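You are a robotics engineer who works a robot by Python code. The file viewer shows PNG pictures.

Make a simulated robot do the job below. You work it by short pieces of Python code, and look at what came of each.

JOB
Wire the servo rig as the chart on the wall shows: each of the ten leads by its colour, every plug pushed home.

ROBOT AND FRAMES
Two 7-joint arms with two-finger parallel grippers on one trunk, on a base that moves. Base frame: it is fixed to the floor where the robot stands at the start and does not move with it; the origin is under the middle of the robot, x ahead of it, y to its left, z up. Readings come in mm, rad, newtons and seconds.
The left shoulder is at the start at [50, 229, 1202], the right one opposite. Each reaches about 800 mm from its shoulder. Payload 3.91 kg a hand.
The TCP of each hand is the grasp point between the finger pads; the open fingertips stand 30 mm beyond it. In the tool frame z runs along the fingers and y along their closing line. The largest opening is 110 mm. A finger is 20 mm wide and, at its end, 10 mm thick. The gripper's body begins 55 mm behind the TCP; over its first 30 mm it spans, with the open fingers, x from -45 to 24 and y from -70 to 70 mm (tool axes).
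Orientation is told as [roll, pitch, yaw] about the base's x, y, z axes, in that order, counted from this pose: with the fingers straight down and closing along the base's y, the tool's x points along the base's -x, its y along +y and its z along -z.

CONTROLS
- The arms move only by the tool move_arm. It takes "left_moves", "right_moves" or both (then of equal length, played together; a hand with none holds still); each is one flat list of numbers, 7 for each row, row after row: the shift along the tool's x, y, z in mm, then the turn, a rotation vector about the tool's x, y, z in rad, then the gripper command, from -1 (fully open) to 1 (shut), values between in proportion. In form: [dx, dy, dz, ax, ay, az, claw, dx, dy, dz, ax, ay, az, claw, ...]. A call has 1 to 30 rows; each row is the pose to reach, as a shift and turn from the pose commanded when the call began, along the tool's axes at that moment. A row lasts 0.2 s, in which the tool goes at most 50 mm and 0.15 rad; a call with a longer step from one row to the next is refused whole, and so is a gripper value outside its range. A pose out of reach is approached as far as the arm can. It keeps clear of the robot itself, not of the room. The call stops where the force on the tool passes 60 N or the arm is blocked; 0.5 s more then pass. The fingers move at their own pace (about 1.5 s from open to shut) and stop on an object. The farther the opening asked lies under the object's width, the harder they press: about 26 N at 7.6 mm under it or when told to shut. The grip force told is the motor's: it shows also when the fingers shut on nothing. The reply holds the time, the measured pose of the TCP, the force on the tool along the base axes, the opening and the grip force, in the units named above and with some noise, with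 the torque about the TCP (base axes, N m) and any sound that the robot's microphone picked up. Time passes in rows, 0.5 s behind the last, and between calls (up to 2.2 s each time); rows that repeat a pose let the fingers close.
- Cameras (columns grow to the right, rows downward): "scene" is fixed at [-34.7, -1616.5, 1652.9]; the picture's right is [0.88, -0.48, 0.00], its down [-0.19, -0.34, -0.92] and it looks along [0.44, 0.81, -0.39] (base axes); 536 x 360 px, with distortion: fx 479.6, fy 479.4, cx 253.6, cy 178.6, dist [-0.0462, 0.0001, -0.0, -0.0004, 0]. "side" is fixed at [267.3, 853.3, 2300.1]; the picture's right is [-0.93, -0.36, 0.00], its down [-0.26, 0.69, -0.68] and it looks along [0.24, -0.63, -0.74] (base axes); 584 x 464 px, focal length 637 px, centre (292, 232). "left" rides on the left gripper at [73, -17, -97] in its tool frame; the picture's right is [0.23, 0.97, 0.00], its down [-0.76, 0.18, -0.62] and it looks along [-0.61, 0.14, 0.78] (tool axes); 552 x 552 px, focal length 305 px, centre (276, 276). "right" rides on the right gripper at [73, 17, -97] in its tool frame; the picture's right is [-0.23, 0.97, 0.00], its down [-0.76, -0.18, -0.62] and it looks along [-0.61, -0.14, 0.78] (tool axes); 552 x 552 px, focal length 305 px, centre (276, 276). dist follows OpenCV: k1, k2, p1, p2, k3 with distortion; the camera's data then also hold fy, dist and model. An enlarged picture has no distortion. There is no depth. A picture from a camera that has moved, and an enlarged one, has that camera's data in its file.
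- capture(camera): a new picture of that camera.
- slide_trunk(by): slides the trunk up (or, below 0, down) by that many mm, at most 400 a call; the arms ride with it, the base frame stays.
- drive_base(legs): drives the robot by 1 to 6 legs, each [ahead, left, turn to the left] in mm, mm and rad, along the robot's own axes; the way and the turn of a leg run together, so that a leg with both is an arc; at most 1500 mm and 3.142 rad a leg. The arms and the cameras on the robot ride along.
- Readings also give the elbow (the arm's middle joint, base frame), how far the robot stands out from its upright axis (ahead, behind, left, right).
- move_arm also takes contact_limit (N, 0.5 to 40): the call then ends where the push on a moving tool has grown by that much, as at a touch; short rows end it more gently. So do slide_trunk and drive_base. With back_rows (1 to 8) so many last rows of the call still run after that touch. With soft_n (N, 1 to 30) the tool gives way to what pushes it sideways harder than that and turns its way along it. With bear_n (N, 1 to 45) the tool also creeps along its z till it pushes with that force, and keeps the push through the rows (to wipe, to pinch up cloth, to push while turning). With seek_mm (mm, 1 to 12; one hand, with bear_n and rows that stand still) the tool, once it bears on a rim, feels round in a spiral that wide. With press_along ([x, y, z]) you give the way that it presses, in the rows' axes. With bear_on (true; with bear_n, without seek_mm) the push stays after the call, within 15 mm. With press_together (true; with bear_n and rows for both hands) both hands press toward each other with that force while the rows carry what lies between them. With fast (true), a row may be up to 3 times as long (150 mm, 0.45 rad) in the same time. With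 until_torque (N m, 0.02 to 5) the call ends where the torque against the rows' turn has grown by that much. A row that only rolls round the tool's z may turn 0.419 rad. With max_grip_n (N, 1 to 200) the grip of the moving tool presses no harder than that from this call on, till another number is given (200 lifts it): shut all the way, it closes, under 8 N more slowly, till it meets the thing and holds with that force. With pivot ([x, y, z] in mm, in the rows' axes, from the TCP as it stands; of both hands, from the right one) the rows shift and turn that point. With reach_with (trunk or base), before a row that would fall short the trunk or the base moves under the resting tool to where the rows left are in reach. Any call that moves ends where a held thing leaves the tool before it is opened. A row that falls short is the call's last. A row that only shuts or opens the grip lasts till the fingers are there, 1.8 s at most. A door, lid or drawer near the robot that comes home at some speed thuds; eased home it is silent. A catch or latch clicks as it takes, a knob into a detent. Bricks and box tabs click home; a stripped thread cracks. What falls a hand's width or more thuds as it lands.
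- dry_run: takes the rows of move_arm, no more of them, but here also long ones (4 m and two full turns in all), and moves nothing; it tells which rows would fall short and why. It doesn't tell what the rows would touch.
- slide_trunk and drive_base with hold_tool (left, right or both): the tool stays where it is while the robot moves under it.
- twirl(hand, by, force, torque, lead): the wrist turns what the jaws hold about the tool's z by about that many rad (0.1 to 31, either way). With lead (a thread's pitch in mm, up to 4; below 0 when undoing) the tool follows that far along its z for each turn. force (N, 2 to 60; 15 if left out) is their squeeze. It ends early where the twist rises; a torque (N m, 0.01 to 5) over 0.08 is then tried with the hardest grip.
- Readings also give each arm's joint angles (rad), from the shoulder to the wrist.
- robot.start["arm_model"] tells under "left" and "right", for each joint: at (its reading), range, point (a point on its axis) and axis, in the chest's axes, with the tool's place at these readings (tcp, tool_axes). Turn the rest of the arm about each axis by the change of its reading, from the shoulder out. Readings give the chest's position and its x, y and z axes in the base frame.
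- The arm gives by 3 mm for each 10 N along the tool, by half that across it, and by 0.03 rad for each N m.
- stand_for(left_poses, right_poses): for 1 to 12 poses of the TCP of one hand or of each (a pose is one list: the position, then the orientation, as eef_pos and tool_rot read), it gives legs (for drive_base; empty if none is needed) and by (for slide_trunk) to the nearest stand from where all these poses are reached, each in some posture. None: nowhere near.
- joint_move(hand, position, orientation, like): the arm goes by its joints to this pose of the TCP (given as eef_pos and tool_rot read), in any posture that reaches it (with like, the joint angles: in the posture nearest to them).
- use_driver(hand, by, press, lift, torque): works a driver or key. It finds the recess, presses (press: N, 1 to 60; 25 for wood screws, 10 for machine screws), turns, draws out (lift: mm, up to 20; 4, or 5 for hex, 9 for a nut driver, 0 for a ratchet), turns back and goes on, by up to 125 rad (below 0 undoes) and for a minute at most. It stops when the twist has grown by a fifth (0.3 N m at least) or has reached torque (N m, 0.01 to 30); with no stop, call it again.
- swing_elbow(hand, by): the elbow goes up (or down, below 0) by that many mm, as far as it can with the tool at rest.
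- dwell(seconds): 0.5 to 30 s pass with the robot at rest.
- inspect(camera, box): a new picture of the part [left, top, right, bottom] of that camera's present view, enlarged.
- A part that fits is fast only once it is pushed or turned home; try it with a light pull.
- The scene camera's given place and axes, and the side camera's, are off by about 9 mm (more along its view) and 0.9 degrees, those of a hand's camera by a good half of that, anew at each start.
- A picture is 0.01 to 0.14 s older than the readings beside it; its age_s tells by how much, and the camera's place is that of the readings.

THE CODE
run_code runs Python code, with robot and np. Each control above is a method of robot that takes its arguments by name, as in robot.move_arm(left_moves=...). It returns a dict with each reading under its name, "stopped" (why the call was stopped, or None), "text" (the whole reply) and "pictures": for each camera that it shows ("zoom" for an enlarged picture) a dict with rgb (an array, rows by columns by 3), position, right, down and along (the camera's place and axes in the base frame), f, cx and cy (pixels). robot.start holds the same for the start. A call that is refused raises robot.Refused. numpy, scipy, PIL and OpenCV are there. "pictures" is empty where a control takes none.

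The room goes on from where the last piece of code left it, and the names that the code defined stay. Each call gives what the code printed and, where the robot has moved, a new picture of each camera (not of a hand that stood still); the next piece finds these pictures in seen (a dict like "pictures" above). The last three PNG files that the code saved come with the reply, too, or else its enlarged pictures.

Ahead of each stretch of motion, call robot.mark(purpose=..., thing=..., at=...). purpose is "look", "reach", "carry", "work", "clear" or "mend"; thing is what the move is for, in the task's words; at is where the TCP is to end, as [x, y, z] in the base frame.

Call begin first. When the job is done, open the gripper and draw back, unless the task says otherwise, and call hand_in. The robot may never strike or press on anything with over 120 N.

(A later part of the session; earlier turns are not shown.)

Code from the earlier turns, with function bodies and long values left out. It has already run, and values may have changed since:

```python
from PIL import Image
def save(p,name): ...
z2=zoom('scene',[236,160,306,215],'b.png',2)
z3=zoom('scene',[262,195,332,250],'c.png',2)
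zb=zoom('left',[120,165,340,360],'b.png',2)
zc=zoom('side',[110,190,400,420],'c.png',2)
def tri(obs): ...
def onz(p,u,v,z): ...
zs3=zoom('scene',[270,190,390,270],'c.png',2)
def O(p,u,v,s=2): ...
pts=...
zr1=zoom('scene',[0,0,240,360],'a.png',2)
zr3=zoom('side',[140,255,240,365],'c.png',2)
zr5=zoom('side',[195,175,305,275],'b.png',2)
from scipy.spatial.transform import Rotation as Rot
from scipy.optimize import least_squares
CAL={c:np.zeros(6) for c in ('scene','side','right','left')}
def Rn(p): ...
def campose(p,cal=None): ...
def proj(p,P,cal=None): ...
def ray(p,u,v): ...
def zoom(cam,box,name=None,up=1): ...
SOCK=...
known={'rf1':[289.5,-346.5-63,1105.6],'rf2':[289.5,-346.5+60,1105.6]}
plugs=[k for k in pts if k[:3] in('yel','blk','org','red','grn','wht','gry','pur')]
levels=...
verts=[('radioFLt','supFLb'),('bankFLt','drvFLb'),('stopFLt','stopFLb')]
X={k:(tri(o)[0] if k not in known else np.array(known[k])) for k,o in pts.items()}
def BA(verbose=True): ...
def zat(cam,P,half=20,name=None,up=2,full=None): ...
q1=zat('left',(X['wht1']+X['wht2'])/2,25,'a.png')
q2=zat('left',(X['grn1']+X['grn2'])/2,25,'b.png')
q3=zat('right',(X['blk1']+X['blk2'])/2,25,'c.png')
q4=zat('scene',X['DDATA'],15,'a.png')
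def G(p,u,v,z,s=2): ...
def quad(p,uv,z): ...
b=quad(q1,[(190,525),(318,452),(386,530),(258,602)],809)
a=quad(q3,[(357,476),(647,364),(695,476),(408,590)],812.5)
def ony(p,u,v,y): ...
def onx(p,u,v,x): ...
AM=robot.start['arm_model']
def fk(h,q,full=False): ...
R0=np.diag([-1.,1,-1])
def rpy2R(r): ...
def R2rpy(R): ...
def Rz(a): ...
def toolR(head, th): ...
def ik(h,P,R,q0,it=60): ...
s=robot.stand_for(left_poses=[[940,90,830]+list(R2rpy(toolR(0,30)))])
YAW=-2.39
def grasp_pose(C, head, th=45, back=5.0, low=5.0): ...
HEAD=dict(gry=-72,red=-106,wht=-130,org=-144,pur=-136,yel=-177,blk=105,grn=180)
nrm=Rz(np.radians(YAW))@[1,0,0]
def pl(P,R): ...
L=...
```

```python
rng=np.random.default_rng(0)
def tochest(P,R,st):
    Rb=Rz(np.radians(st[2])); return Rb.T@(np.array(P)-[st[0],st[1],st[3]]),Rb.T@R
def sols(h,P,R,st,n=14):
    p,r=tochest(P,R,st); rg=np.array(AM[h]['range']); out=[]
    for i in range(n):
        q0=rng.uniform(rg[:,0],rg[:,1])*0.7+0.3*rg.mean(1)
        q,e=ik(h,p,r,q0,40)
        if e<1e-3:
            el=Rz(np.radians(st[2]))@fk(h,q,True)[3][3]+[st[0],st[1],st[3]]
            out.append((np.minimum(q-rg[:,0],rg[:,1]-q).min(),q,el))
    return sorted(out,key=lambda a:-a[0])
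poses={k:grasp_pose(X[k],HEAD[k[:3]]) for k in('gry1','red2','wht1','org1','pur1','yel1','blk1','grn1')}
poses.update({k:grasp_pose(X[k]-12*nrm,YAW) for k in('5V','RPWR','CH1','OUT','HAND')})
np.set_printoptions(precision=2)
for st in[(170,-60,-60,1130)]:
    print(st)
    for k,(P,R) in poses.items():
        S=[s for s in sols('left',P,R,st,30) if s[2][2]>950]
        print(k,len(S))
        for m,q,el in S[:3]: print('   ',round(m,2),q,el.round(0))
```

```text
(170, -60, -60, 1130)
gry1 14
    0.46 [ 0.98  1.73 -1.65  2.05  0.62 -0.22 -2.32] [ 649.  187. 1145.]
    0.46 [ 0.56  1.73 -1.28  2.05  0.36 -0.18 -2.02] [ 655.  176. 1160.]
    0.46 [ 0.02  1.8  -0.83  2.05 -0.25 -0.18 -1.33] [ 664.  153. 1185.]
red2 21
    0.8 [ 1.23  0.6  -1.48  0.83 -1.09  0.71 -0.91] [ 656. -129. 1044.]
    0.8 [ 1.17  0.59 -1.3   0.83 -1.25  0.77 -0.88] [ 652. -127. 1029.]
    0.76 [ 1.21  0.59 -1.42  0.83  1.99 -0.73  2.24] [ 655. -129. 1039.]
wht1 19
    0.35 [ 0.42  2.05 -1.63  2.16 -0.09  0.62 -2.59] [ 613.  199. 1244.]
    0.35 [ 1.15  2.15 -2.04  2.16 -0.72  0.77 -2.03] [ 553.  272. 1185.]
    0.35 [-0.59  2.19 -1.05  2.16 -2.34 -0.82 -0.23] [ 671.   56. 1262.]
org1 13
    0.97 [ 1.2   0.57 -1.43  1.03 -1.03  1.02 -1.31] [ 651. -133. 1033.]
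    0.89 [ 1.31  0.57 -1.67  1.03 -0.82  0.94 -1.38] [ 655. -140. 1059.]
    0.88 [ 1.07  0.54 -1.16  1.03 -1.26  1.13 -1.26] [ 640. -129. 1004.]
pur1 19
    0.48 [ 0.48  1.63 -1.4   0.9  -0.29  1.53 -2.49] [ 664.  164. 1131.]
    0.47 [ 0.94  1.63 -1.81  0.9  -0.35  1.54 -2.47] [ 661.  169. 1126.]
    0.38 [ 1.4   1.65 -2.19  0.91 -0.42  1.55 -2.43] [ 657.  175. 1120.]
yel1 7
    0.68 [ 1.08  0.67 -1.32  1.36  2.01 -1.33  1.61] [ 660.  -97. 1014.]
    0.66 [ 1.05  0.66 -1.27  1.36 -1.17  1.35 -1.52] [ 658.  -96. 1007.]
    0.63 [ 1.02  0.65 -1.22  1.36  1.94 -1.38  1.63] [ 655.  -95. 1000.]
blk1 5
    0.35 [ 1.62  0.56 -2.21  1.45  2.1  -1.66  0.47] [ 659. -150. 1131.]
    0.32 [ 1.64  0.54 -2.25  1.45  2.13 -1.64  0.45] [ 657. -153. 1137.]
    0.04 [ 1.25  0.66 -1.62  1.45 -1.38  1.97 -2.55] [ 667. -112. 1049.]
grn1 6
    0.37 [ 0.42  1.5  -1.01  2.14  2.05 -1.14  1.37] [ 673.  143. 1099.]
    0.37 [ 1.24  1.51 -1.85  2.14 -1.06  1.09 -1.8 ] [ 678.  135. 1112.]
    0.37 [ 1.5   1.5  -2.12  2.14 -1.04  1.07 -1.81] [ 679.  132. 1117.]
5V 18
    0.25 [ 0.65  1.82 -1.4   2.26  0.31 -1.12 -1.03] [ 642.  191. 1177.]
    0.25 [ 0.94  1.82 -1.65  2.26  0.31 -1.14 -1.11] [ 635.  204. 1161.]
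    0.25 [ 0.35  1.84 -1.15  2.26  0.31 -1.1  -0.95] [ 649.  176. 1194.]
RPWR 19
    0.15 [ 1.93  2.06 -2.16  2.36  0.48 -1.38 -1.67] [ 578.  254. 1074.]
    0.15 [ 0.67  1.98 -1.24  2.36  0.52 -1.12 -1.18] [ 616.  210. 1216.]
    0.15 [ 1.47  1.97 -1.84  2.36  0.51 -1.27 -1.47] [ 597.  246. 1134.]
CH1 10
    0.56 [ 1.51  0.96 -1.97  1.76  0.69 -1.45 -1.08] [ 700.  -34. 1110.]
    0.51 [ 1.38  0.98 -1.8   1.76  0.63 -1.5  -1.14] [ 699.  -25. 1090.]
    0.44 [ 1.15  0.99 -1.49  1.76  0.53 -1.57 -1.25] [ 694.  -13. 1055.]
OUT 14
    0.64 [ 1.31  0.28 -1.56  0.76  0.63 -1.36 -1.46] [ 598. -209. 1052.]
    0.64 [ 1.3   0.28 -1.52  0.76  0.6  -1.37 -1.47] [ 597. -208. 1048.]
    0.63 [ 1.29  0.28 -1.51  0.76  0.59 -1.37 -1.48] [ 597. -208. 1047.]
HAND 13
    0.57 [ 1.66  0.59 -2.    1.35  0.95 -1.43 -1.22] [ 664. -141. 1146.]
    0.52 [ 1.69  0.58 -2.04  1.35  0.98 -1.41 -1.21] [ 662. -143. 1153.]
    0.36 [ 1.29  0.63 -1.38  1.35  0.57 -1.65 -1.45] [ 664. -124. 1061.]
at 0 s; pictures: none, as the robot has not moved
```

```python
from scipy.interpolate import PchipInterpolator
np.set_printoptions(precision=1)
last=dict(robot.start); LOG=[]
H='left'
def upd(r):
    global last
    last={**last,**{k:v for k,v in r.items() if k!='pictures'}}; LOG.append({k:v for k,v in r.items() if k!='pictures'}); return r
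def cur(): return np.array(last[H+'_eef_pos'],float), rpy2R(last[H+'_tool_rot'])
def toolR(head,th,roll=0):
    t=np.radians(th); z=np.array([np.sin(t),0,-np.cos(t)]); x=np.array([np.cos(t),0,np.sin(t)])
    return Rz(np.radians(head))@Rot.from_rotvec([np.radians(roll),0,0]).as_matrix()@np.array([x,np.cross(z,x),z]).T
def angs(R,near=0):
    e=Rot.from_matrix(R@toolR(0,0).T).as_euler('ZXY',degrees=True)
    return np.array([e[0]+360*np.round((near-e[0])/360),-e[2],e[1]])
def claw(w): return float(np.clip(1-w/55,-1,1))
PT=np.array([-2.9,0,30.])   # plug centre in the tool frame
def wp(C,head,th=45,c=1,roll=0): return np.array([*C,head,th,roll,c],float)
def wpose(w):
    R=toolR(*w[3:6]); return w[:3]-R@PT,R
def here(near=0,c=None):
    P,R=cur(); return np.array([*(P+R@PT),*angs(R,near),CL if c is None else c])
CL=-1.
def plan(W,v=42,om=0.135,ease=True,nmin=1):
    W=np.array(W); Ps=[wpose(w) for w in W]
    seg=[max(np.linalg.norm(b[:3]-a[:3])/v,np.radians(np.linalg.norm(b[3:6]-a[3:6]))/om,0.3) for a,b in zip(W,W[1:])]
    t=np.r_[0,np.cumsum(seg)]; f=PchipInterpolator(t,W)
    tt=np.linspace(0,t[-1],400); D=f(tt); PP=[wpose(w) for w in D]
    c=np.r_[0,np.cumsum([max(np.linalg.norm(b[0]-a[0])/v,Rot.from_matrix(a[1].T@b[1]).magnitude()/om,1e-6) for a,b in zip(PP,PP[1:])])]
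    n=max(int(np.ceil(c[-1]+(1.6 if ease and c[-1]>2 else 0))),nmin)
    sp=np.ones(n)
    if ease and n>3: sp[0]=sp[-1]=0.4; sp[1]=sp[-2]=0.8
    s=np.cumsum(sp)/sp.sum()*c[-1]
    return f(np.interp(s,c,tt))
def rows(path,base=None):
    P0,R0_=base or cur(); out=[]
    for w in path:
        P,R=wpose(w); out+=[*(R0_.T@(P-P0)),*Rot.from_matrix(R0_.T@R).as_rotvec(),float(np.clip(w[6],-1,1))]
    return [float(x) for x in out]
# room model, in the rig's frame: a = depth behind the socket face, b = along it to the left
lat=Rz(np.radians(YAW))@[0,1,0]; ORG=np.array([*X['CH0'][:2],0])
def rigc(P): d=np.array(P)-ORG; return np.stack([d@nrm,d@lat,d[...,2]],-1)
BOX={'rig':([0,-191,790],[100,263,930]),'servos':([17,-168,790],[58,112,977]),'stop':([0,-274,790],[100,-196,866]),'button':([27,-258,790],[67,-218,890]),
     'table':([-370,-335,770],[240,1500,800.5]),'wall':([233,-1500,0],[400,1500,2500])}
def gpts(w):
    g=[]
    for s in(-1,1):
        for x in(-10,10):
            for z,t in((30,10),(10,14),(-15,15),(-45,16)):
                g+=[(x,s*w/2,z,0),(x,s*(w/2+t),z,0)]
        for x in(-24,0,24):
            for z in(-55,-70,-100): g+=[(x,s*max(55,w/2+15),z,0),(x,s*27,z,0)]
        for z in(-55,-85,-115): g.append((-45,s*35,z,0))
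    g+=[(0,0,-120,44),(0,0,-150,44),(0,0,-190,64),(80,-19,-106,22),(55,-12,-112,8)]
    return np.array(g,float)
def clear(w,width=None):
    P,R=wpose(w); g=gpts(55*(1-w[6]) if width is None else width); g=g.copy(); Q=rigc(P+g[:,:3]@R.T); out={}
    for k,(a,b) in BOX.items():
        d=np.maximum(np.array(a)-Q,Q-np.array(b)); sd=np.linalg.norm(np.maximum(d,0),axis=1)+np.minimum(d.max(1),0)-g[:,3]
        out[k]=sd.min()
    return out
def clearpath(path):
    c=[clear(w,max(13,55*(1-w[6]))) for w in path]
    return {k:(round(float(min(x[k] for x in c)),1),int(np.argmin([x[k] for x in c]))) for k in BOX}
def show(r=None):
    w=here()
    print('t',last['time_s'],'stop:',last['stopped'],'| plug pt',w[:3],'ang',w[3:6],'F',last[H+'_ft_force'],'M',last[H+'_moment'],'w',last[H+'_gripper_width'],'gf',last[H+'_grip_force'],'\n  q',last[H+'_joint angles'],'elbow',last[H+'_elbow'],'chest',last['chest position'])
    for l in last['text'].split('\n'):
        if not l.startswith(('time_s','left_','right_','trunk travel','robot x','stands out','chest')): print('  >',l)
def run(path,**kw):
    global CL
    for i in range(0,len(path),30):
        r=upd(robot.move_arm(**{H+'_moves':rows(path[i:i+30])},**kw)); CL=float(path[i:i+30][-1][6])
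        if r['stopped']: break
    show(); return r
def dry(path):
    p=path if len(path)<=30 else path[np.round(np.linspace(0,len(path)-1,30)).astype(int)]
    print(len(path),'rows',clearpath(path)); print(robot.dry_run(**{H+'_moves':rows(p)})['text'])
def leg(x,y,hd):
    x0,y0,h0=last['robot x, y, heading']; ph=np.radians(hd)-h0
    d=(Rz(-h0-ph/2)@[x-x0,y-y0,0])[:2]*((ph/2)/np.sin(ph/2) if abs(ph)>1e-3 else 1)
    return [float(d[0]),float(d[1]),float(ph)]
print(here(180),leg(165,-70,-60))
print(np.abs(toolR(*angs(toolR(-130,40,7),-130))-toolR(-130,40,7)).max())
for k in plugs: print(k,{a:round(b) for a,b in clear(wp(X[k],HEAD[k[:3]],c=claw(19))).items()})
for k in('5V','CH0','OUT','HAND'): print(k,{a:round(b) for a,b in clear(wp(X[k]-12*nrm,YAW,c=claw(19))).items()})
```

```text
[ 354.5  -15.6 1100.   180.1   -0.1    0.    -1. ] [187.69648060941952, 22.526375807609785, -1.0481975511965975]
1.8041124150158794e-16
yel1 {'rig': 102, 'servos': 115, 'stop': 137, 'button': 158, 'table': 1, 'wall': 331}
yel2 {'rig': 100, 'servos': 114, 'stop': 147, 'button': 170, 'table': 1, 'wall': 330}
blk1 {'rig': 134, 'servos': 148, 'stop': 164, 'button': 186, 'table': 1, 'wall': 364}
blk2 {'rig': 107, 'servos': 121, 'stop': 145, 'button': 166, 'table': 1, 'wall': 337}
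org1 {'rig': 49, 'servos': 60, 'stop': 87, 'button': 101, 'table': 1, 'wall': 276}
org2 {'rig': 33, 'servos': 45, 'stop': 71, 'button': 81, 'table': 1, 'wall': 260}
red1 {'rig': 11, 'servos': 19, 'stop': 29, 'button': 58, 'table': 1, 'wall': 235}
red2 {'rig': -12, 'servos': -8, 'stop': 2, 'button': 30, 'table': 1, 'wall': 208}
grn1 {'rig': 105, 'servos': 121, 'stop': 324, 'button': 350, 'table': 1, 'wall': 335}
grn2 {'rig': 105, 'servos': 128, 'stop': 350, 'button': 376, 'table': 1, 'wall': 335}
wht1 {'rig': 127, 'servos': 238, 'stop': 474, 'button': 504, 'table': 1, 'wall': 329}
wht2 {'rig': 156, 'servos': 267, 'stop': 500, 'button': 531, 'table': 1, 'wall': 352}
gry1 {'rig': 23, 'servos': 45, 'stop': 266, 'button': 296, 'table': 1, 'wall': 256}
gry2 {'rig': -4, 'servos': 26, 'stop': 270, 'button': 297, 'table': 1, 'wall': 229}
pur1 {'rig': 41, 'servos': 193, 'stop': 500, 'button': 523, 'table': 1, 'wall': 75}
pur2 {'rig': 66, 'servos': 216, 'stop': 521, 'button': 545, 'table': 1, 'wall': 96}
5V {'rig': 3, 'servos': 93, 'stop': 374, 'button': 399, 'table': 19, 'wall': 236}
CH0 {'rig': 3, 'servos': 20, 'stop': 155, 'button': 182, 'table': 19, 'wall': 236}
OUT {'rig': 25, 'servos': 52, 'stop': 3, 'button': 30, 'table': 20, 'wall': 236}
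HAND {'rig': 3, 'servos': 20, 'stop': 32, 'button': 51, 'table': 85, 'wall': 236}
at 0 s; pictures: none, as the robot has not moved
```

```python
robot.mark(purpose='reach',thing='grey lead',at=[330,-380,1090])
r=upd(robot.drive_base(legs=[leg(165,-70,-60)])); print(r['text'])
if not r['stopped']:
    r=upd(robot.slide_trunk(by=-40)); print(r['text'])
```

```text
time_s: 3.2
left_eef_pos: [329.9, -383.6, 1130.9]
left_tool_rot: [0.0, 0.0, -1.045]
left_ft_force: [1.2, -0.2, 0.1]
left_moment: [0.02, 0.02, 0.04]
left_gripper_width: 110.2
left_grip_force: 0.1
left_joint angles: [1.845, 0.239, -1.47, 1.819, -1.271, 1.662, -1.534]
left_elbow: [585.0, -227.8, 1290.0]
right_eef_pos: [14.1, -497.5, 1135.3]
right_tool_rot: [0.0, 0.001, -1.049]
right_ft_force: [0.9, -0.2, 0.6]
right_moment: [0.02, -0.05, 0.01]
right_gripper_width: 109.8
right_grip_force: 0.0
right_joint angles: [0.99, 1.454, -0.466, 2.269, -1.264, 2.011, -2.293]
right_elbow: [-245.7, -423.5, 1190.5]
trunk travel left (down, up): [-422.0, 81.0]
robot x, y, heading: [169.2, -69.9, -1.046]
stands out: [411.0, 295.0, 334.0, 602.0]
chest position: [168.1, -71.7, 1202.2]
chest axes: [[0.5009, -0.8655, -0.0001], [0.8655, 0.5009, -0.0002], [0.0003, 0.0, 1.0]]
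time_s: 4.1
left_eef_pos: [331.2, -384.9, 1090.6]
left_tool_rot: [0.0, 0.002, -1.045]
left_ft_force: [0.1, 0.1, -0.9]
left_moment: [0.05, 0.0, -0.02]
left_gripper_width: 110.2
left_grip_force: 0.1
left_joint angles: [1.843, 0.239, -1.47, 1.82, -1.272, 1.663, -1.532]
left_elbow: [584.2, -229.7, 1247.7]
right_eef_pos: [12.4, -497.4, 1095.4]
right_tool_rot: [0.0, 0.001, -1.049]
right_ft_force: [0.1, 0.4, -0.7]
right_moment: [-0.01, 0.0, 0.0]
right_gripper_width: 109.8
right_grip_force: 0.0
right_joint angles: [0.965, 1.45, -0.442, 2.271, -1.267, 2.012, -2.292]
right_elbow: [-247.3, -423.3, 1152.2]
trunk travel left (down, up): [-382.0, 121.0]
robot x, y, heading: [169.3, -70.0, -1.048]
stands out: [411.0, 295.0, 334.0, 602.0]
chest position: [167.8, -73.0, 1162.9]
chest axes: [[0.5005, -0.8657, -0.0003], [0.8657, 0.5005, 0.0001], [0.0, -0.0003, 1.0]]
at 4 s; pictures: scene, right, left, side
```

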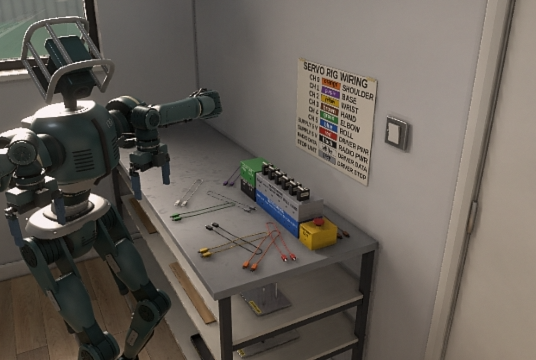

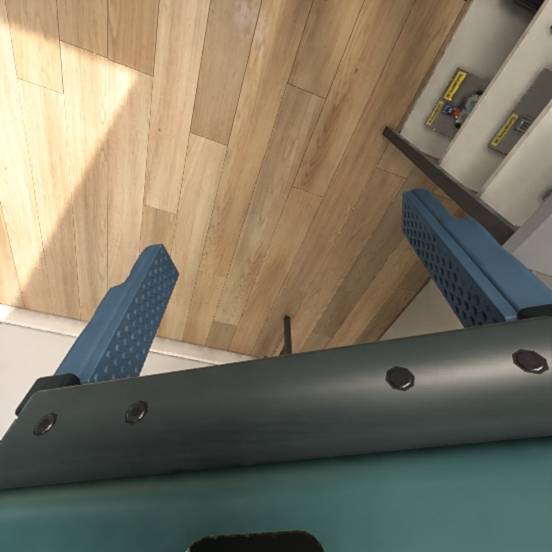

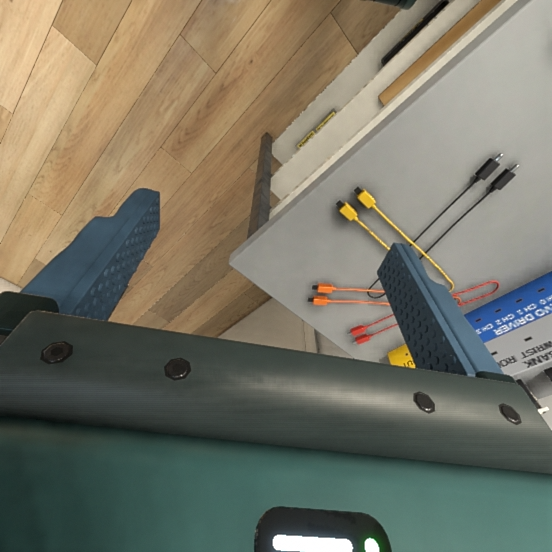

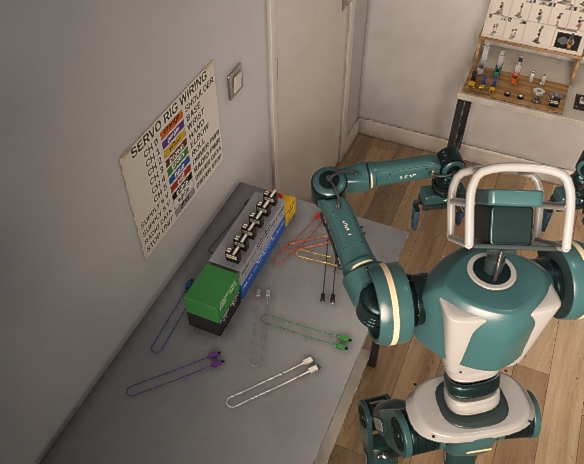

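```python
MOUNT=[]
def snap(name=None,up=1):
    p=dict(robot.capture(camera=H)['pictures'][H]); p['cam']=H; P,R=cur(); p['tool']=(P,R)
    MOUNT.append(np.r_[R.T@(p['position']-P),Rot.from_matrix(R.T@Rn(p)).as_rotvec()])
    if name: Image.fromarray(p['rgb']).resize((552*up,552*up),Image.LANCZOS).save(name)
    return p
p0=dict(robot.start['pictures']['left']); R_=rpy2R(robot.start['left_tool_rot'])
MOUNT.append(np.r_[R_.T@(p0['position']-robot.start['left_eef_pos']),Rot.from_matrix(R_.T@Rn(p0)).as_rotvec()])
s1=snap(); print(np.round(MOUNT,4).tolist())
h1=zoom('left',[290,130,552,392],'a.png',2)
w0=here(-240); print(w0)
path=plan([w0,wp([560,-300,1010],-160,20,0),wp(X['gry1']+[-12,8,75],-72,45,claw(19))])
dry(path)
```

```text
[[73.916, -14.326, -98.374, -0.5679, -0.449, 1.2885], [74.578, -16.6101, -96.851, -0.5679, -0.4501, 1.2875]]
[ 332.6 -387.4 1060.6 -239.9    0.1    0.    -1. ]
25 rows {'rig': (43.9, 24), 'servos': (56.7, 22), 'stop': (252.2, 18), 'button': (276.1, 17), 'table': (76.3, 24), 'wall': (268.3, 18)}
every row is in reach
at 4 s; pictures: scene, side, a.png
```

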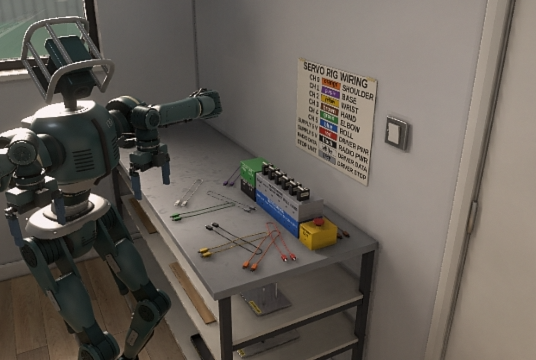

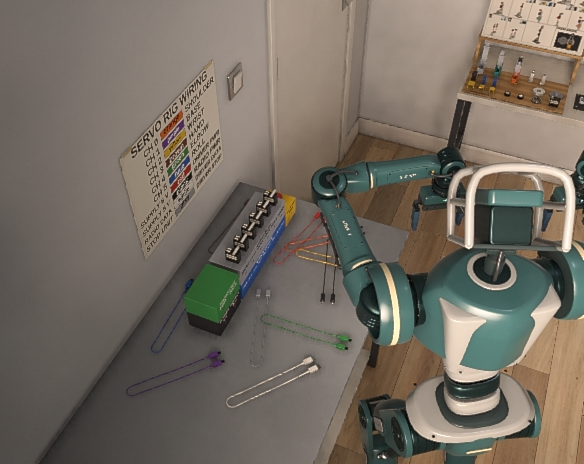

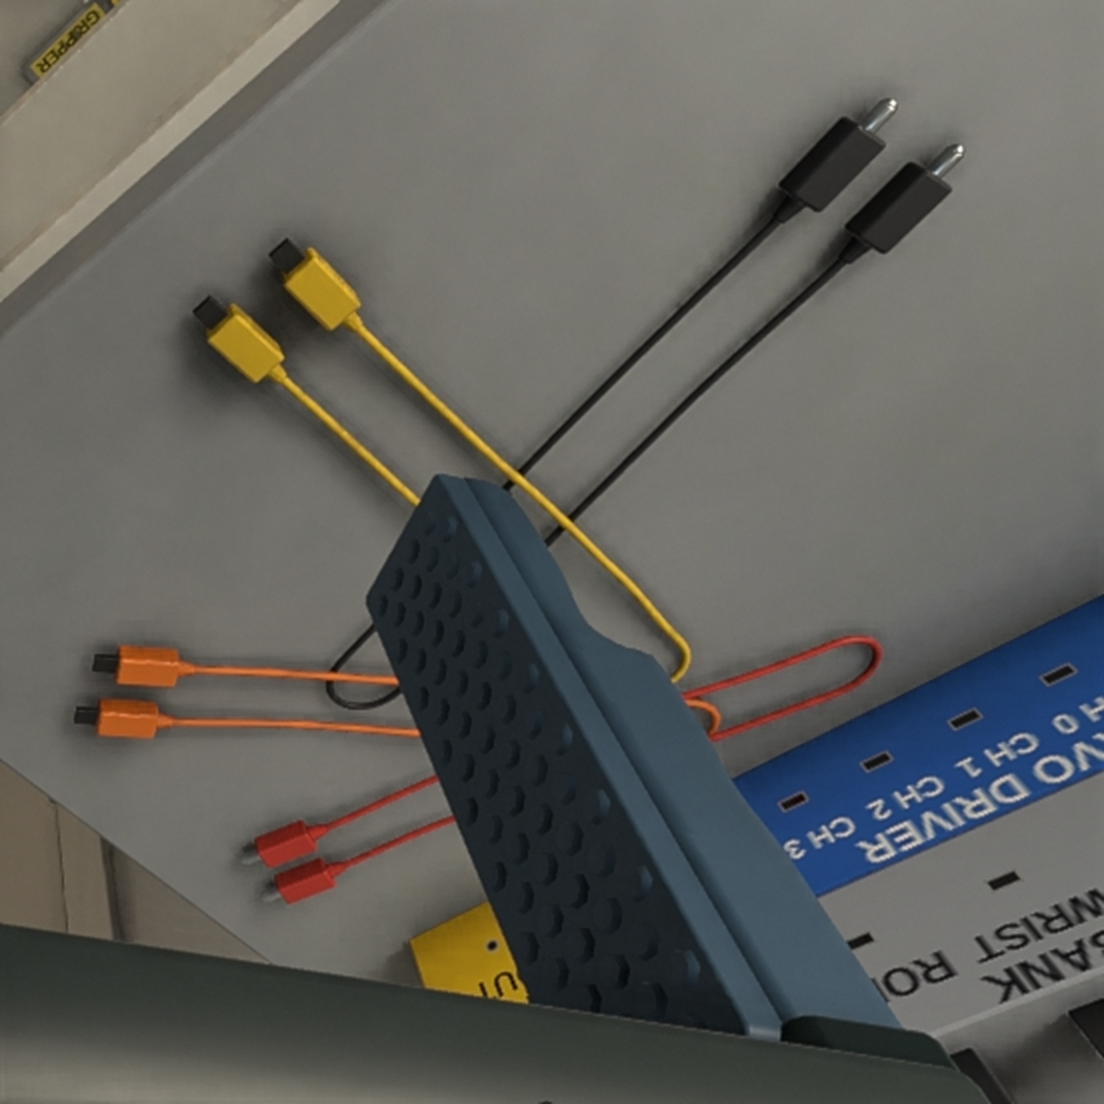

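```python
h1['tool']=s1['tool']
for k,uv in dict(yel1=(246,343),yel2=(322,290),blk1=(832,164),blk2=(898,208),org1=(148,666),org2=(128,719),red1=(286,843),red2=(305,881),CH0=(1058,674),CH1=(965,719),CH2=(877,761),CH3=(793,801),OUT=(492,945),WRIST=(1004,880)).items():
    o=O(h1,*uv); print(k,proj(h1,X[k])-o[1:]); pts[k].append(o)
robot.mark(purpose='reach',thing='grey lead, first plug',at=list(map(float,wpose(wp(X['gry1'],-72))[0])))
r=run(path)
s2=snap('a.png',2); print(np.round(MOUNT[-1],4).tolist())
```

```text
yel1 [ 0.3 -0.9]
yel2 [ 0.3 -1.4]
blk1 [ 0.9 -1.3]
blk2 [ 1.3 -1.9]
org1 [ 1.2 -1. ]
org2 [ 0.5 -1.2]
red1 [ 1.3 -0.3]
red2 [ 1.7 -0.8]
CH0 [ 1.6 -1.6]
CH1 [ 0.9 -1.5]
CH2 [ 1.  -1.4]
CH3 [ 1.3 -1.4]
OUT [ 1.5 -0.8]
WRIST [ 1.7 -1.6]
t 9.5 stop: None | plug pt [ 733.9 -187.1  882.6] ang [-71.9  45.1   0.1] F [-0.2, -0.4, -0.5] M [-0.01, 0.01, 0.0] w 19.6 gf 0.1 
  q [1.405, 1.901, -1.89, 2.168, -2.005, 0.37, 0.255] elbow [609.1, 221.7, 1164.3] chest [168.2, -72.5, 1159.1]
  > left joints allow a turn about the tool's z of: [4.189, -3.316]
[71.489, -18.1914, -97.9672, -0.566, -0.4476, 1.2893]
at 9 s; pictures: scene, left, side, a.png
```

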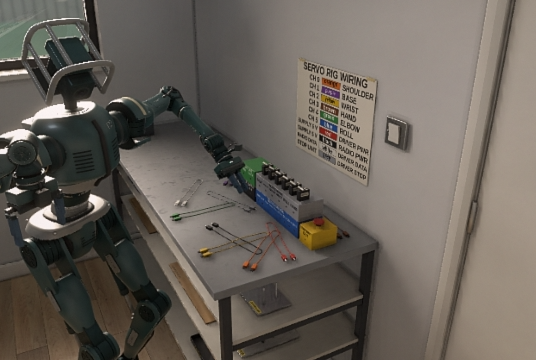

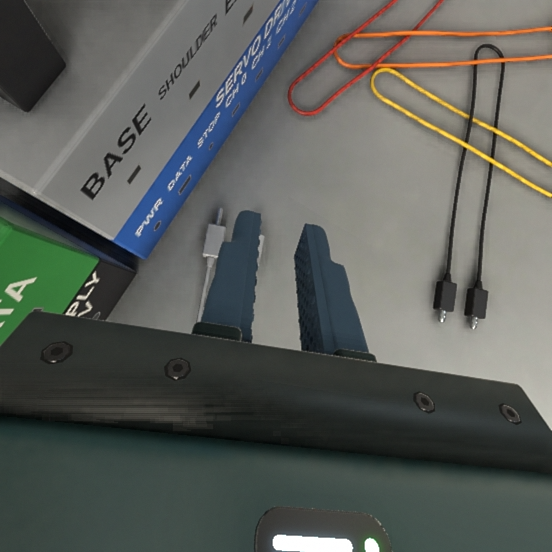

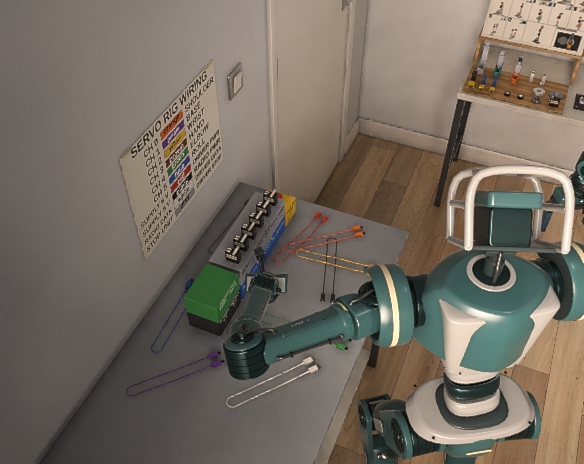

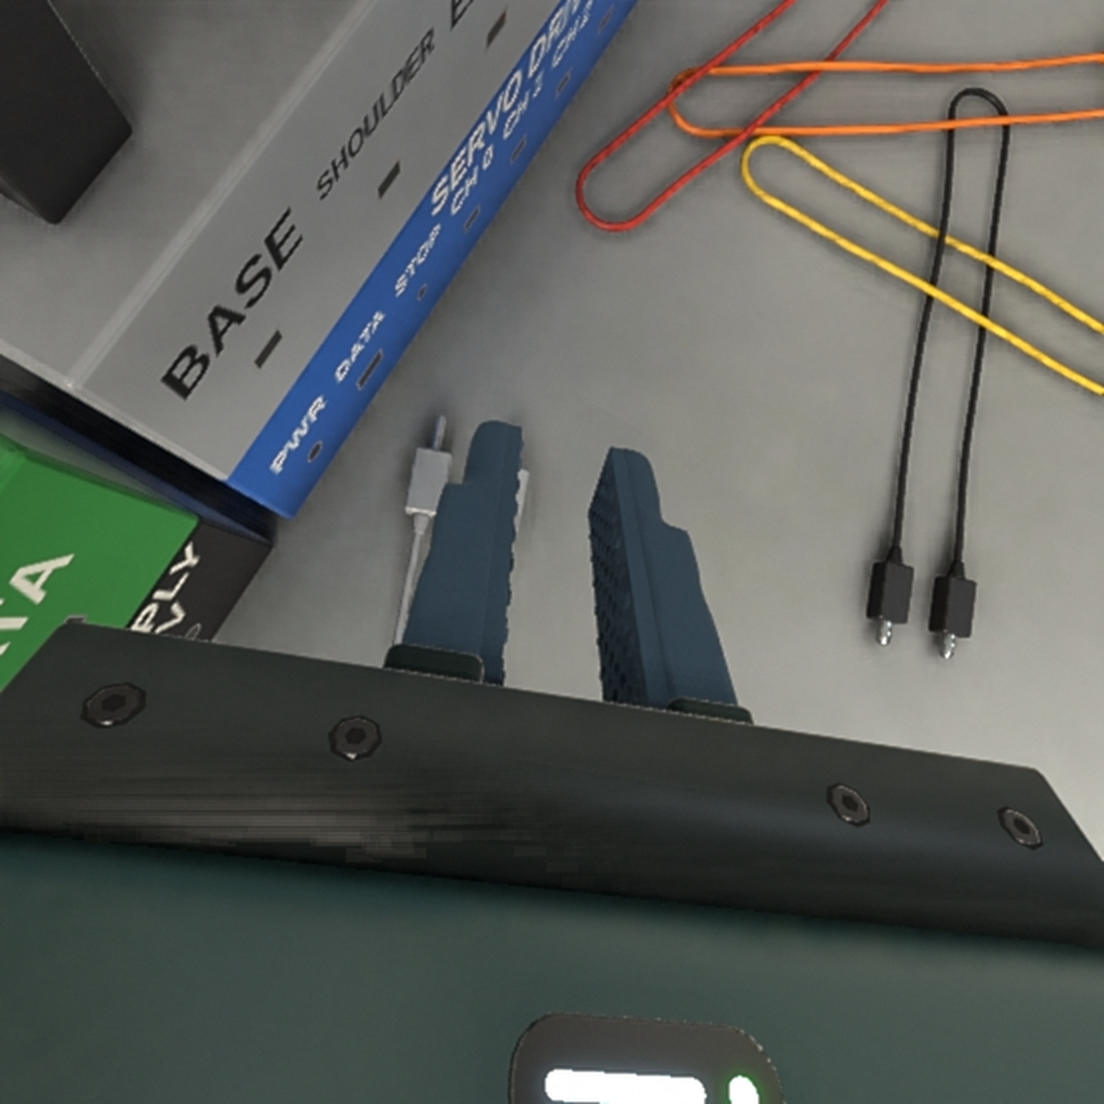

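```python
M0=np.array([73,-17,-97.]); RM0=Rot.from_rotvec(np.mean(MOUNT,0)[3:]).as_matrix(); OFF=np.array([-0.2,2.1,0.3])
def fuse(p,tool):
    if 'raw' not in p: p['raw']=(np.array(p['position'],float),Rn(p))
    P,R=tool; pc,Rc=p['raw']; Rt=Rc@RM0.T
    Rf=R@Rot.from_rotvec(Rot.from_matrix(R.T@Rt).as_rotvec()/2).as_matrix()
    Pf=(P+pc-OFF-Rf@M0)/2
    p['tool']=tool; p['fused']=(Pf,Rf); p['position']=Pf+Rf@M0; p['Rn']=Rf@RM0; p['shot']=round(float(pc.sum()),1)
    return p
def zoom(cam,box,name=None,up=1):
    z=robot.inspect(camera=cam,box=[int(b) for b in box])['pictures']['zoom']; z['cam']=cam
    if cam==H: fuse(z,cur())
    if name: Image.fromarray(z['rgb']).resize((int(z['rgb'].shape[1]*up),int(z['rgb'].shape[0]*up)),Image.LANCZOS).save(name)
    return z
def snap(name=None,up=1):
    p=dict(robot.capture(camera=H)['pictures'][H]); p['cam']=H; P,R=cur(); fuse(p,(P,R))
    MOUNT.append(np.r_[p['raw'][0]-P-R@M0,Rot.from_matrix(R.T@p['raw'][1]@RM0.T).as_rotvec()*1000])
    if name: Image.fromarray(p['rgb']).resize((552*up,552*up),Image.LANCZOS).save(name)
    return p
MOUNT=[]
fuse(zb,(np.array(robot.start['left_eef_pos']),rpy2R(robot.start['left_tool_rot']))); fuse(h1,s1['tool']); s2=snap()
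FULL={c:dict(robot.start['pictures'][c],cam=c) for c in('scene','side')}
def zat(cam,P,half=20,name=None,up=2):
    p=snap() if cam==H else FULL[cam]
    if cam==H: MOUNT.pop()
    u,v=proj(p,P); hh,ww=p['rgb'].shape[:2]
    u=np.clip(u,half,ww-half); v=np.clip(v,half,hh-half)
    return zoom(cam,[u-half,v-half,u+half,v+half],name,up)
h2=zoom('left',[100,130,350,380],'a.png',2)
h3=zoom('left',[195,190,345,340],'b.png',2)
h4=zoom('left',[150,0,330,180],'c.png',2)
```

```text
at 9 s; pictures: a.png, b.png, c.png
```

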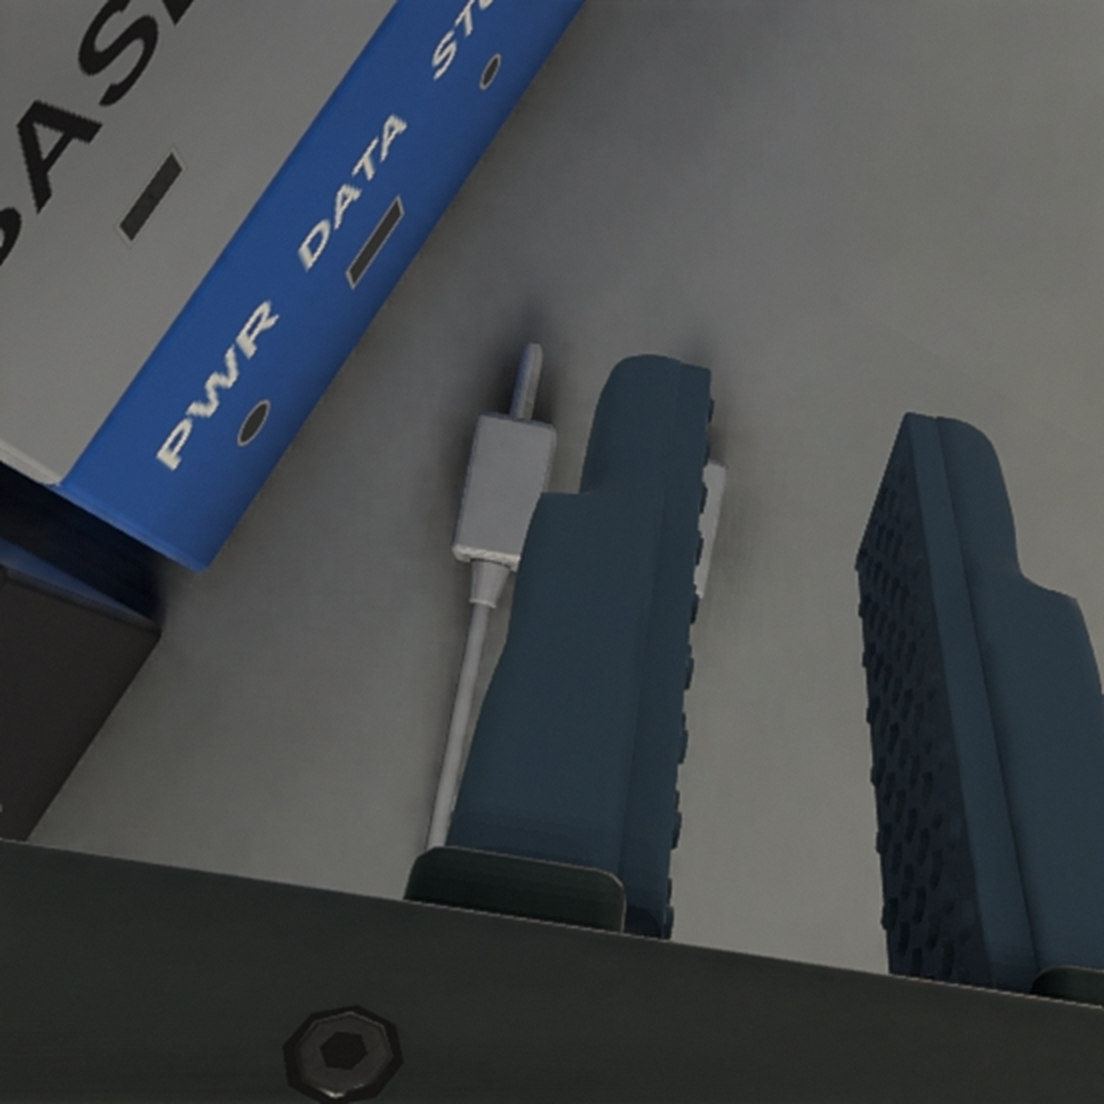

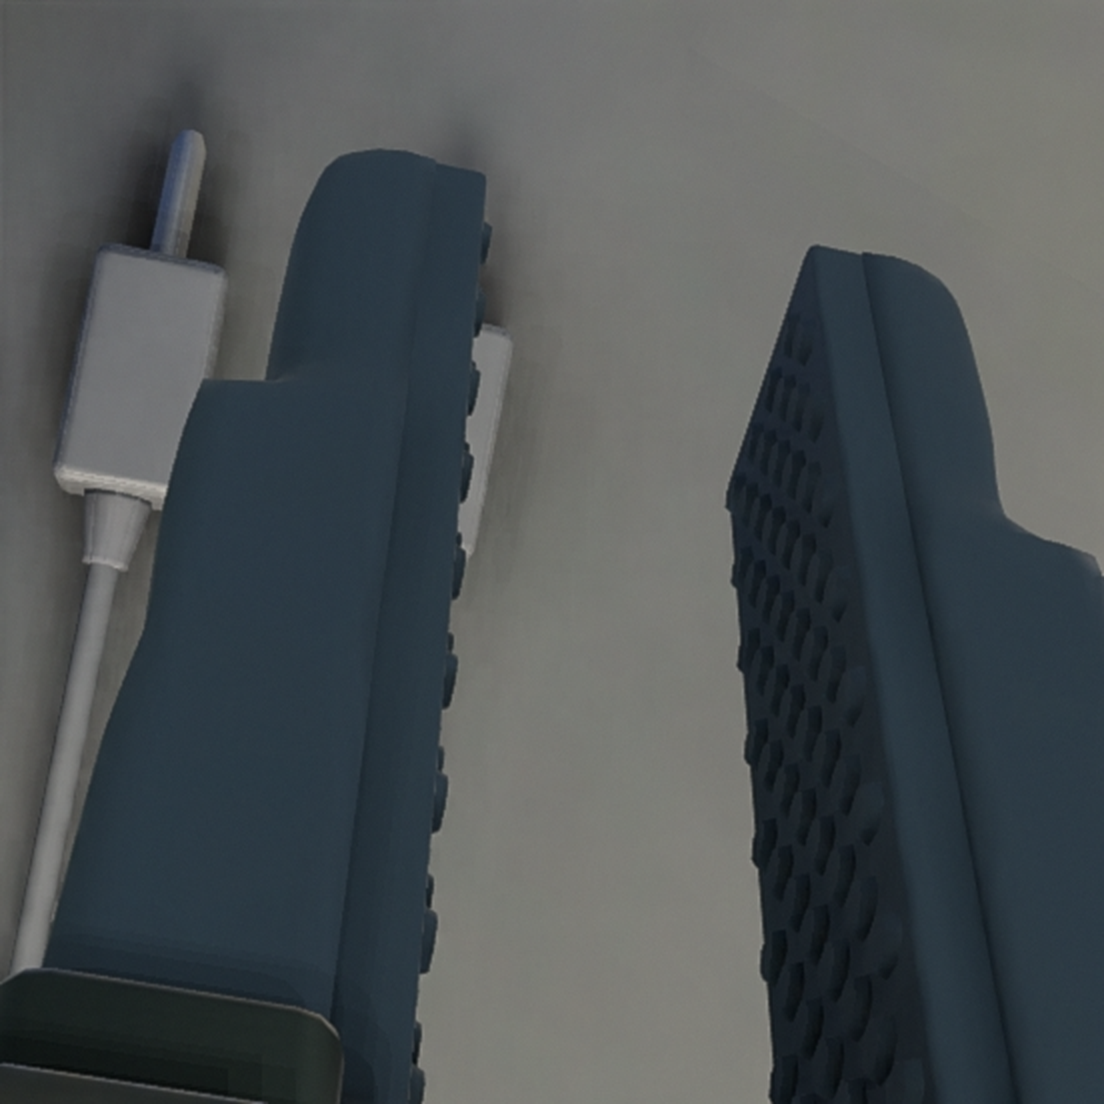

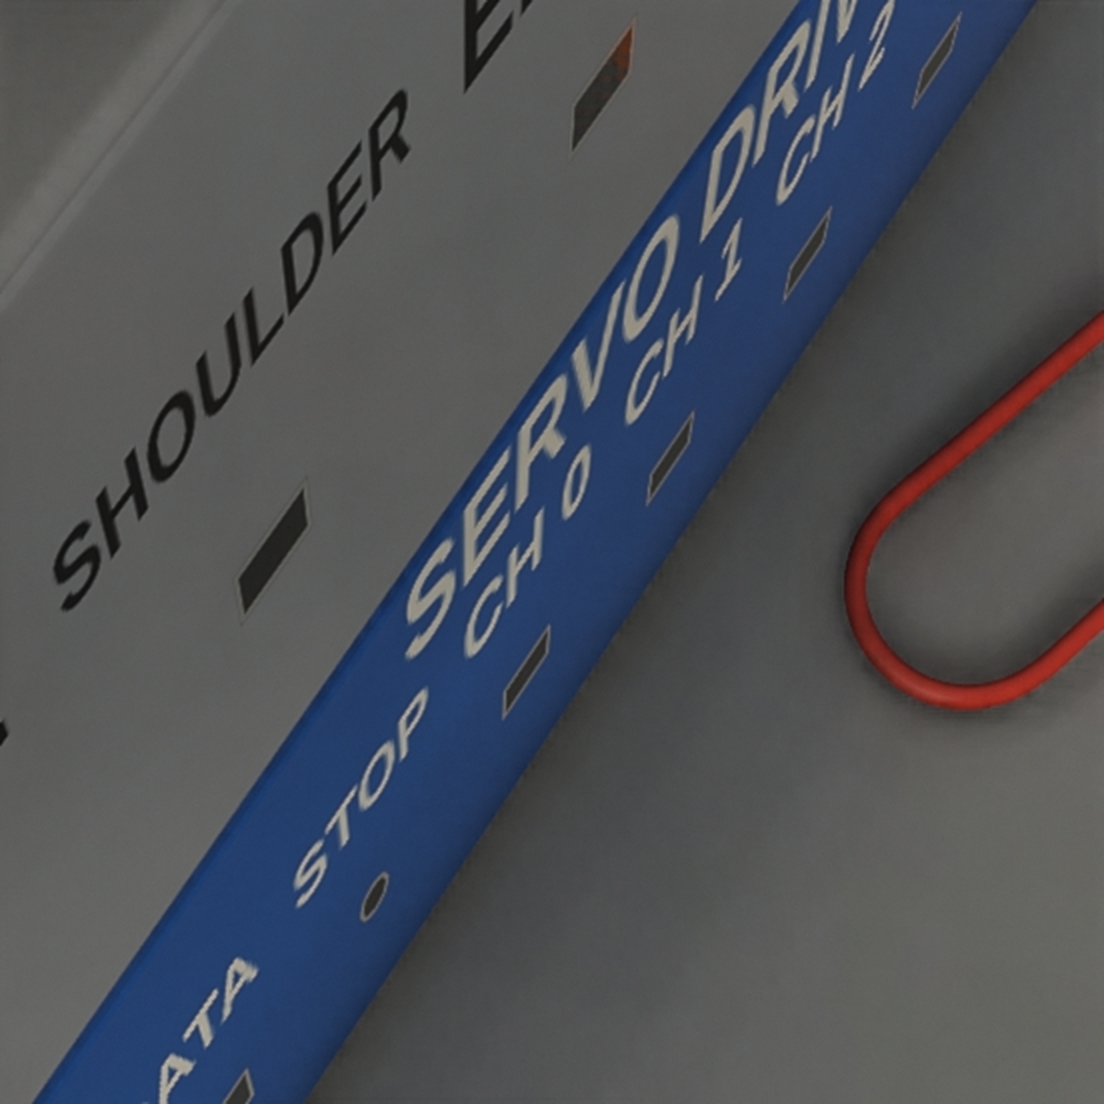

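```python
def add(p,d,s=0.7):
    for k,uv in d.items(): pts.setdefault(k,[]).append(O(p,*uv)+(s,))
add(h2,dict(BASE=(151,196),DPWR=(254,423),DDATA=(375,243),DSTOP=(490,72)))
add(h4,dict(SHOULDER=(273,551),ELBOW=(603,86),DSTOP=(375,896),CH0=(526,672),CH1=(670,458),CH2=(807,254),CH3=(937,61)))
add(s2,dict(blk1=(953,606),blk2=(890,592)),0.5)
pts['gry2'].append(O(h2,505,491)+(1.5,))
FING=[(O(h3,487,174),[10,-10.1,30]),(O(h3,812,245),[10,10.1,30]),(O(h3,726,500),[-10,10.1,30]),(O(h1,438,474),[10,55.4,30]),(O(h1,365,600),[-10,55.4,30])]
SHOT={}
def campose(p,cal=None,shots=None):
    c=(cal or CAL)[p['cam']]
    R=p.get('Rn')
    if R is None: R=p['Rn']=Rn(p)
    o=np.array(p['position'],float)
    s=(SHOT if shots is None else shots).get(p.get('shot'))
    if s is not None: o=o+s[:3]; R=Rot.from_rotvec(s[3:]).as_matrix()@R
    return o+R@c[:3], R@Rot.from_rotvec(c[3:]).as_matrix()
def tray(p,u,v,cal=None):
    c=(cal or CAL)[H]; R=RM0@Rot.from_rotvec(c[3:]).as_matrix(); d=R@[(u-p['cx'])/p['f'],(v-p['cy'])/p['f'],1]
    return M0+RM0@c[:3],d/np.linalg.norm(d)
def tproj(p,Q,cal=None):
    c=(cal or CAL)[H]; d=(np.array(Q,float)-M0-RM0@c[:3])@(RM0@Rot.from_rotvec(c[3:]).as_matrix())
    return np.stack([p['cx']+p['f']*d[...,0]/d[...,2],p['cy']+p['f']*d[...,1]/d[...,2]],-1)
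def BA(verbose=True):
    names=list(pts); cams=list(CAL); sh=sorted({o[0]['shot'] for k in pts for o in pts[k] if 'shot' in o[0]}); n0=24+6*len(sh)
    x0=np.concatenate([CAL[c] for c in cams]+[SHOT.get(s,np.zeros(6)) for s in sh]+[X[k] for k in names])
    def unpack(x):
        return {c:x[6*i:6*i+6] for i,c in enumerate(cams)},{s:x[24+6*i:30+6*i] for i,s in enumerate(sh)},{k:x[n0+3*i:n0+3+3*i] for i,k in enumerate(names)}
    def f(x):
        cal,S,P=unpack(x); r=[]; cache={}
        for k in names:
            for ob in pts[k]:
                p,u,v=ob[:3]
                if id(p) not in cache: cache[id(p)]=campose(p,cal,S)
                o,R=cache[id(p)]; d=(P[k]-o)@R
                s=ob[3] if len(ob)>3 else (0.5 if k in SOCK else 1.0)
                r+=[(p['cx']+p['f']*d[0]/d[2]-u)/s,(p['cy']+p['f']*d[1]/d[2]-v)/s]
        for c in cams:
            s=(6,0.011) if c in('scene','side') else (3.5,0.006)
            r+=list(cal[c][:3]/s[0])+list(cal[c][3:]/s[1])
        for s in sh: r+=list(S[s][:3]/0.45)+list(S[s][3:]/0.001)
        for (p,u,v),Q in FING: r+=list((tproj(p,Q,cal)-[u,v])/(0.35*p['f']/145))
        for k in known: r+=list((P[k]-known[k])/np.array([1.5,3,1.5]))
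        for i,L in enumerate(levels):
            z=np.array([P[k][2] for k in L]); r+=list((z-z.mean())/(0.7 if i in(0,3) else 0.2))
        for a,b in verts: r+=list((P[a][:2]-P[b][:2])/0.7)
        return np.array(r)
    s=least_squares(f,x0,loss='soft_l1',f_scale=2,x_scale='jac')
    cal,S,P=unpack(s.x); CAL.update({c:cal[c].copy() for c in cal}); X.update({k:P[k].copy() for k in P}); SHOT.update({k:S[k].copy() for k in S})
    if verbose:
        print('cost',s.cost,len(s.fun))
        for c in cams: print(c,CAL[c][:3],np.degrees(CAL[c][3:]).round(2).tolist())
        for k in SHOT: print('shot',SHOT[k][:3],SHOT[k][3:]*1000)
BA()
for k in list(SOCK)+['gry1','gry2','blk1','grn1','tabFR','drvFLb']: print(k,X[k],[round(float(np.linalg.norm(proj(o[0],X[k])-o[1:3])),1) for o in pts[k]])
for (p,u,v),Q in FING: print((tproj(p,Q)-[u,v])/p['f']*145)
a=G(h3,190,130,X['gry2'][2]); b=G(h3,105,565,X['gry2'][2]); print(a,b,np.degrees(np.arctan2(*(a-b)[1::-1])),np.linalg.norm(a-b))
```

```text
cost 45.695137299342676 454
scene [10.1  3.5 -2.1] [-0.61, 0.39, 0.62]
side [ 0.7 -1.6  3.5] [0.47, 0.01, 0.1]
right [-1.7 -1.3  2.5] [0.21, -0.04, 0.14]
left [-1.6 -1.9 -1. ] [-0.21, 0.08, -0.23]
shot [-0.1 -0.1 -0.2] [-0.4  0.6  0.1]
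shot [0.1 0.  0.1] [ 0.1 -0.4  0.2]
shot [-0.   0.1  0.3] [-0.3  0.2 -0.5]
RPWR [810.5 -45.5 887.4] [0.2, 0.2]
RDATA [ 808.1 -105.4  887.5] [0.1, 0.1]
5V [810.5 -45.3 822.4] [0.3, 0.3]
6V [ 808.1 -105.3  822.4] [0.0, 0.0]
DPWR [ 805.3 -173.6  822.5] [0.1, 0.3, 0.1, 0.2]
DDATA [ 803.9 -206.6  822.6] [0.3, 0.1, 0.2, 0.1]
DSTOP [ 802.6 -239.7  822.6] [0.5, 0.3, 0.3, 0.1, 0.3, 0.4]
CH0 [ 801.2 -272.8  822.6] [0.9, 0.5, 0.4, 0.1, 0.2]
CH1 [ 799.9 -305.8  822.6] [0.2, 0.4, 0.3, 0.3]
CH2 [ 798.6 -338.8  822.7] [0.1, 0.4, 0.2, 0.1]
CH3 [ 797.2 -371.9  822.6] [0.2, 0.3, 0.1, 0.2]
CH4 [ 796.1 -404.9  822.6] [0.1, 0.2]
CH5 [ 794.6 -437.6  822.6] [0.1, 0.1]
OUT [ 791.7 -508.2  822.8] [0.3, 0.2, 0.3]
BASE [ 804.9 -180.6  887.9] [0.4, 0.7, 0.1, 0.3]
SHOULDER [ 802.9 -230.7  887.9] [0.0, 0.4, 0.3, 0.2]
ELBOW [ 800.9 -280.9  887.9] [0.2, 0.5, 0.5, 0.3]
WRIST [ 799.  -330.7  887.8] [0.0, 0.1, 0.0, 0.1]
ROLL [ 797.1 -380.3  887.8] [0.2, 0.2, 0.2]
HAND [ 795.1 -430.5  887.9] [0.6, 0.3, 0.1]
gry1 [ 743.8 -195.4  804.5] [0.1, 1.3, 0.5]
gry2 [ 771.2 -186.   804.5] [0.7, 1.1, 0.1, 1.0]
blk1 [ 561.4 -245.2  804.1] [0.4, 0.4, 0.2, 0.1, 0.3, 0.2]
grn1 [ 487.6 -125.1  804.3] [0.2, 0.7, 0.4]
tabFR [ 418.6 -588.9  798.6] [0.6, 2.8]
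drvFLb [ 807.6 -151.4  799.6] [1.7, 0.4, 0.8, 0.9]
[0.7 0.2]
[-0.2 -0.1]
[-0.1 -0.4]
[-0.  -0.2]
[-0.2  0.5]
[ 779.2 -210.   804.5] [ 765.3 -167.5  804.5] -71.92235818787586 44.73289554897965
at 9 s; pictures: none, as the robot has not moved
```

```python
TZ=798.5; BOX['table'][1][2]=TZ; ORG=np.array([*X['CH0'][:2],0])
C=X['gry1'].copy()
path=plan([here(-72),wp(C+[0,0,22],-72,45,claw(19))],v=20); run(path)
g1=zat(H,C,45,'a.png'); 
print(proj(g1,C+[0,0,6])*2)
```

```text
t 11.0 stop: None | plug pt [ 743.3 -195.9  827.2] ang [-72.   45.1   0.1] F [-0.5, -0.4, 0.2] M [0.01, 0.01, 0.01] w 19.6 gf 0.1 
  q [1.501, 1.773, -2.145, 2.039, -2.327, 0.239, 0.532] elbow [635.3, 193.2, 1152.0] chest [168.2, -72.5, 1159.1]
  > left joints allow a turn about the tool's z of: [4.189, -2.793]
[580.7 533.4]
at 11 s; pictures: scene, left, side, a.png
```

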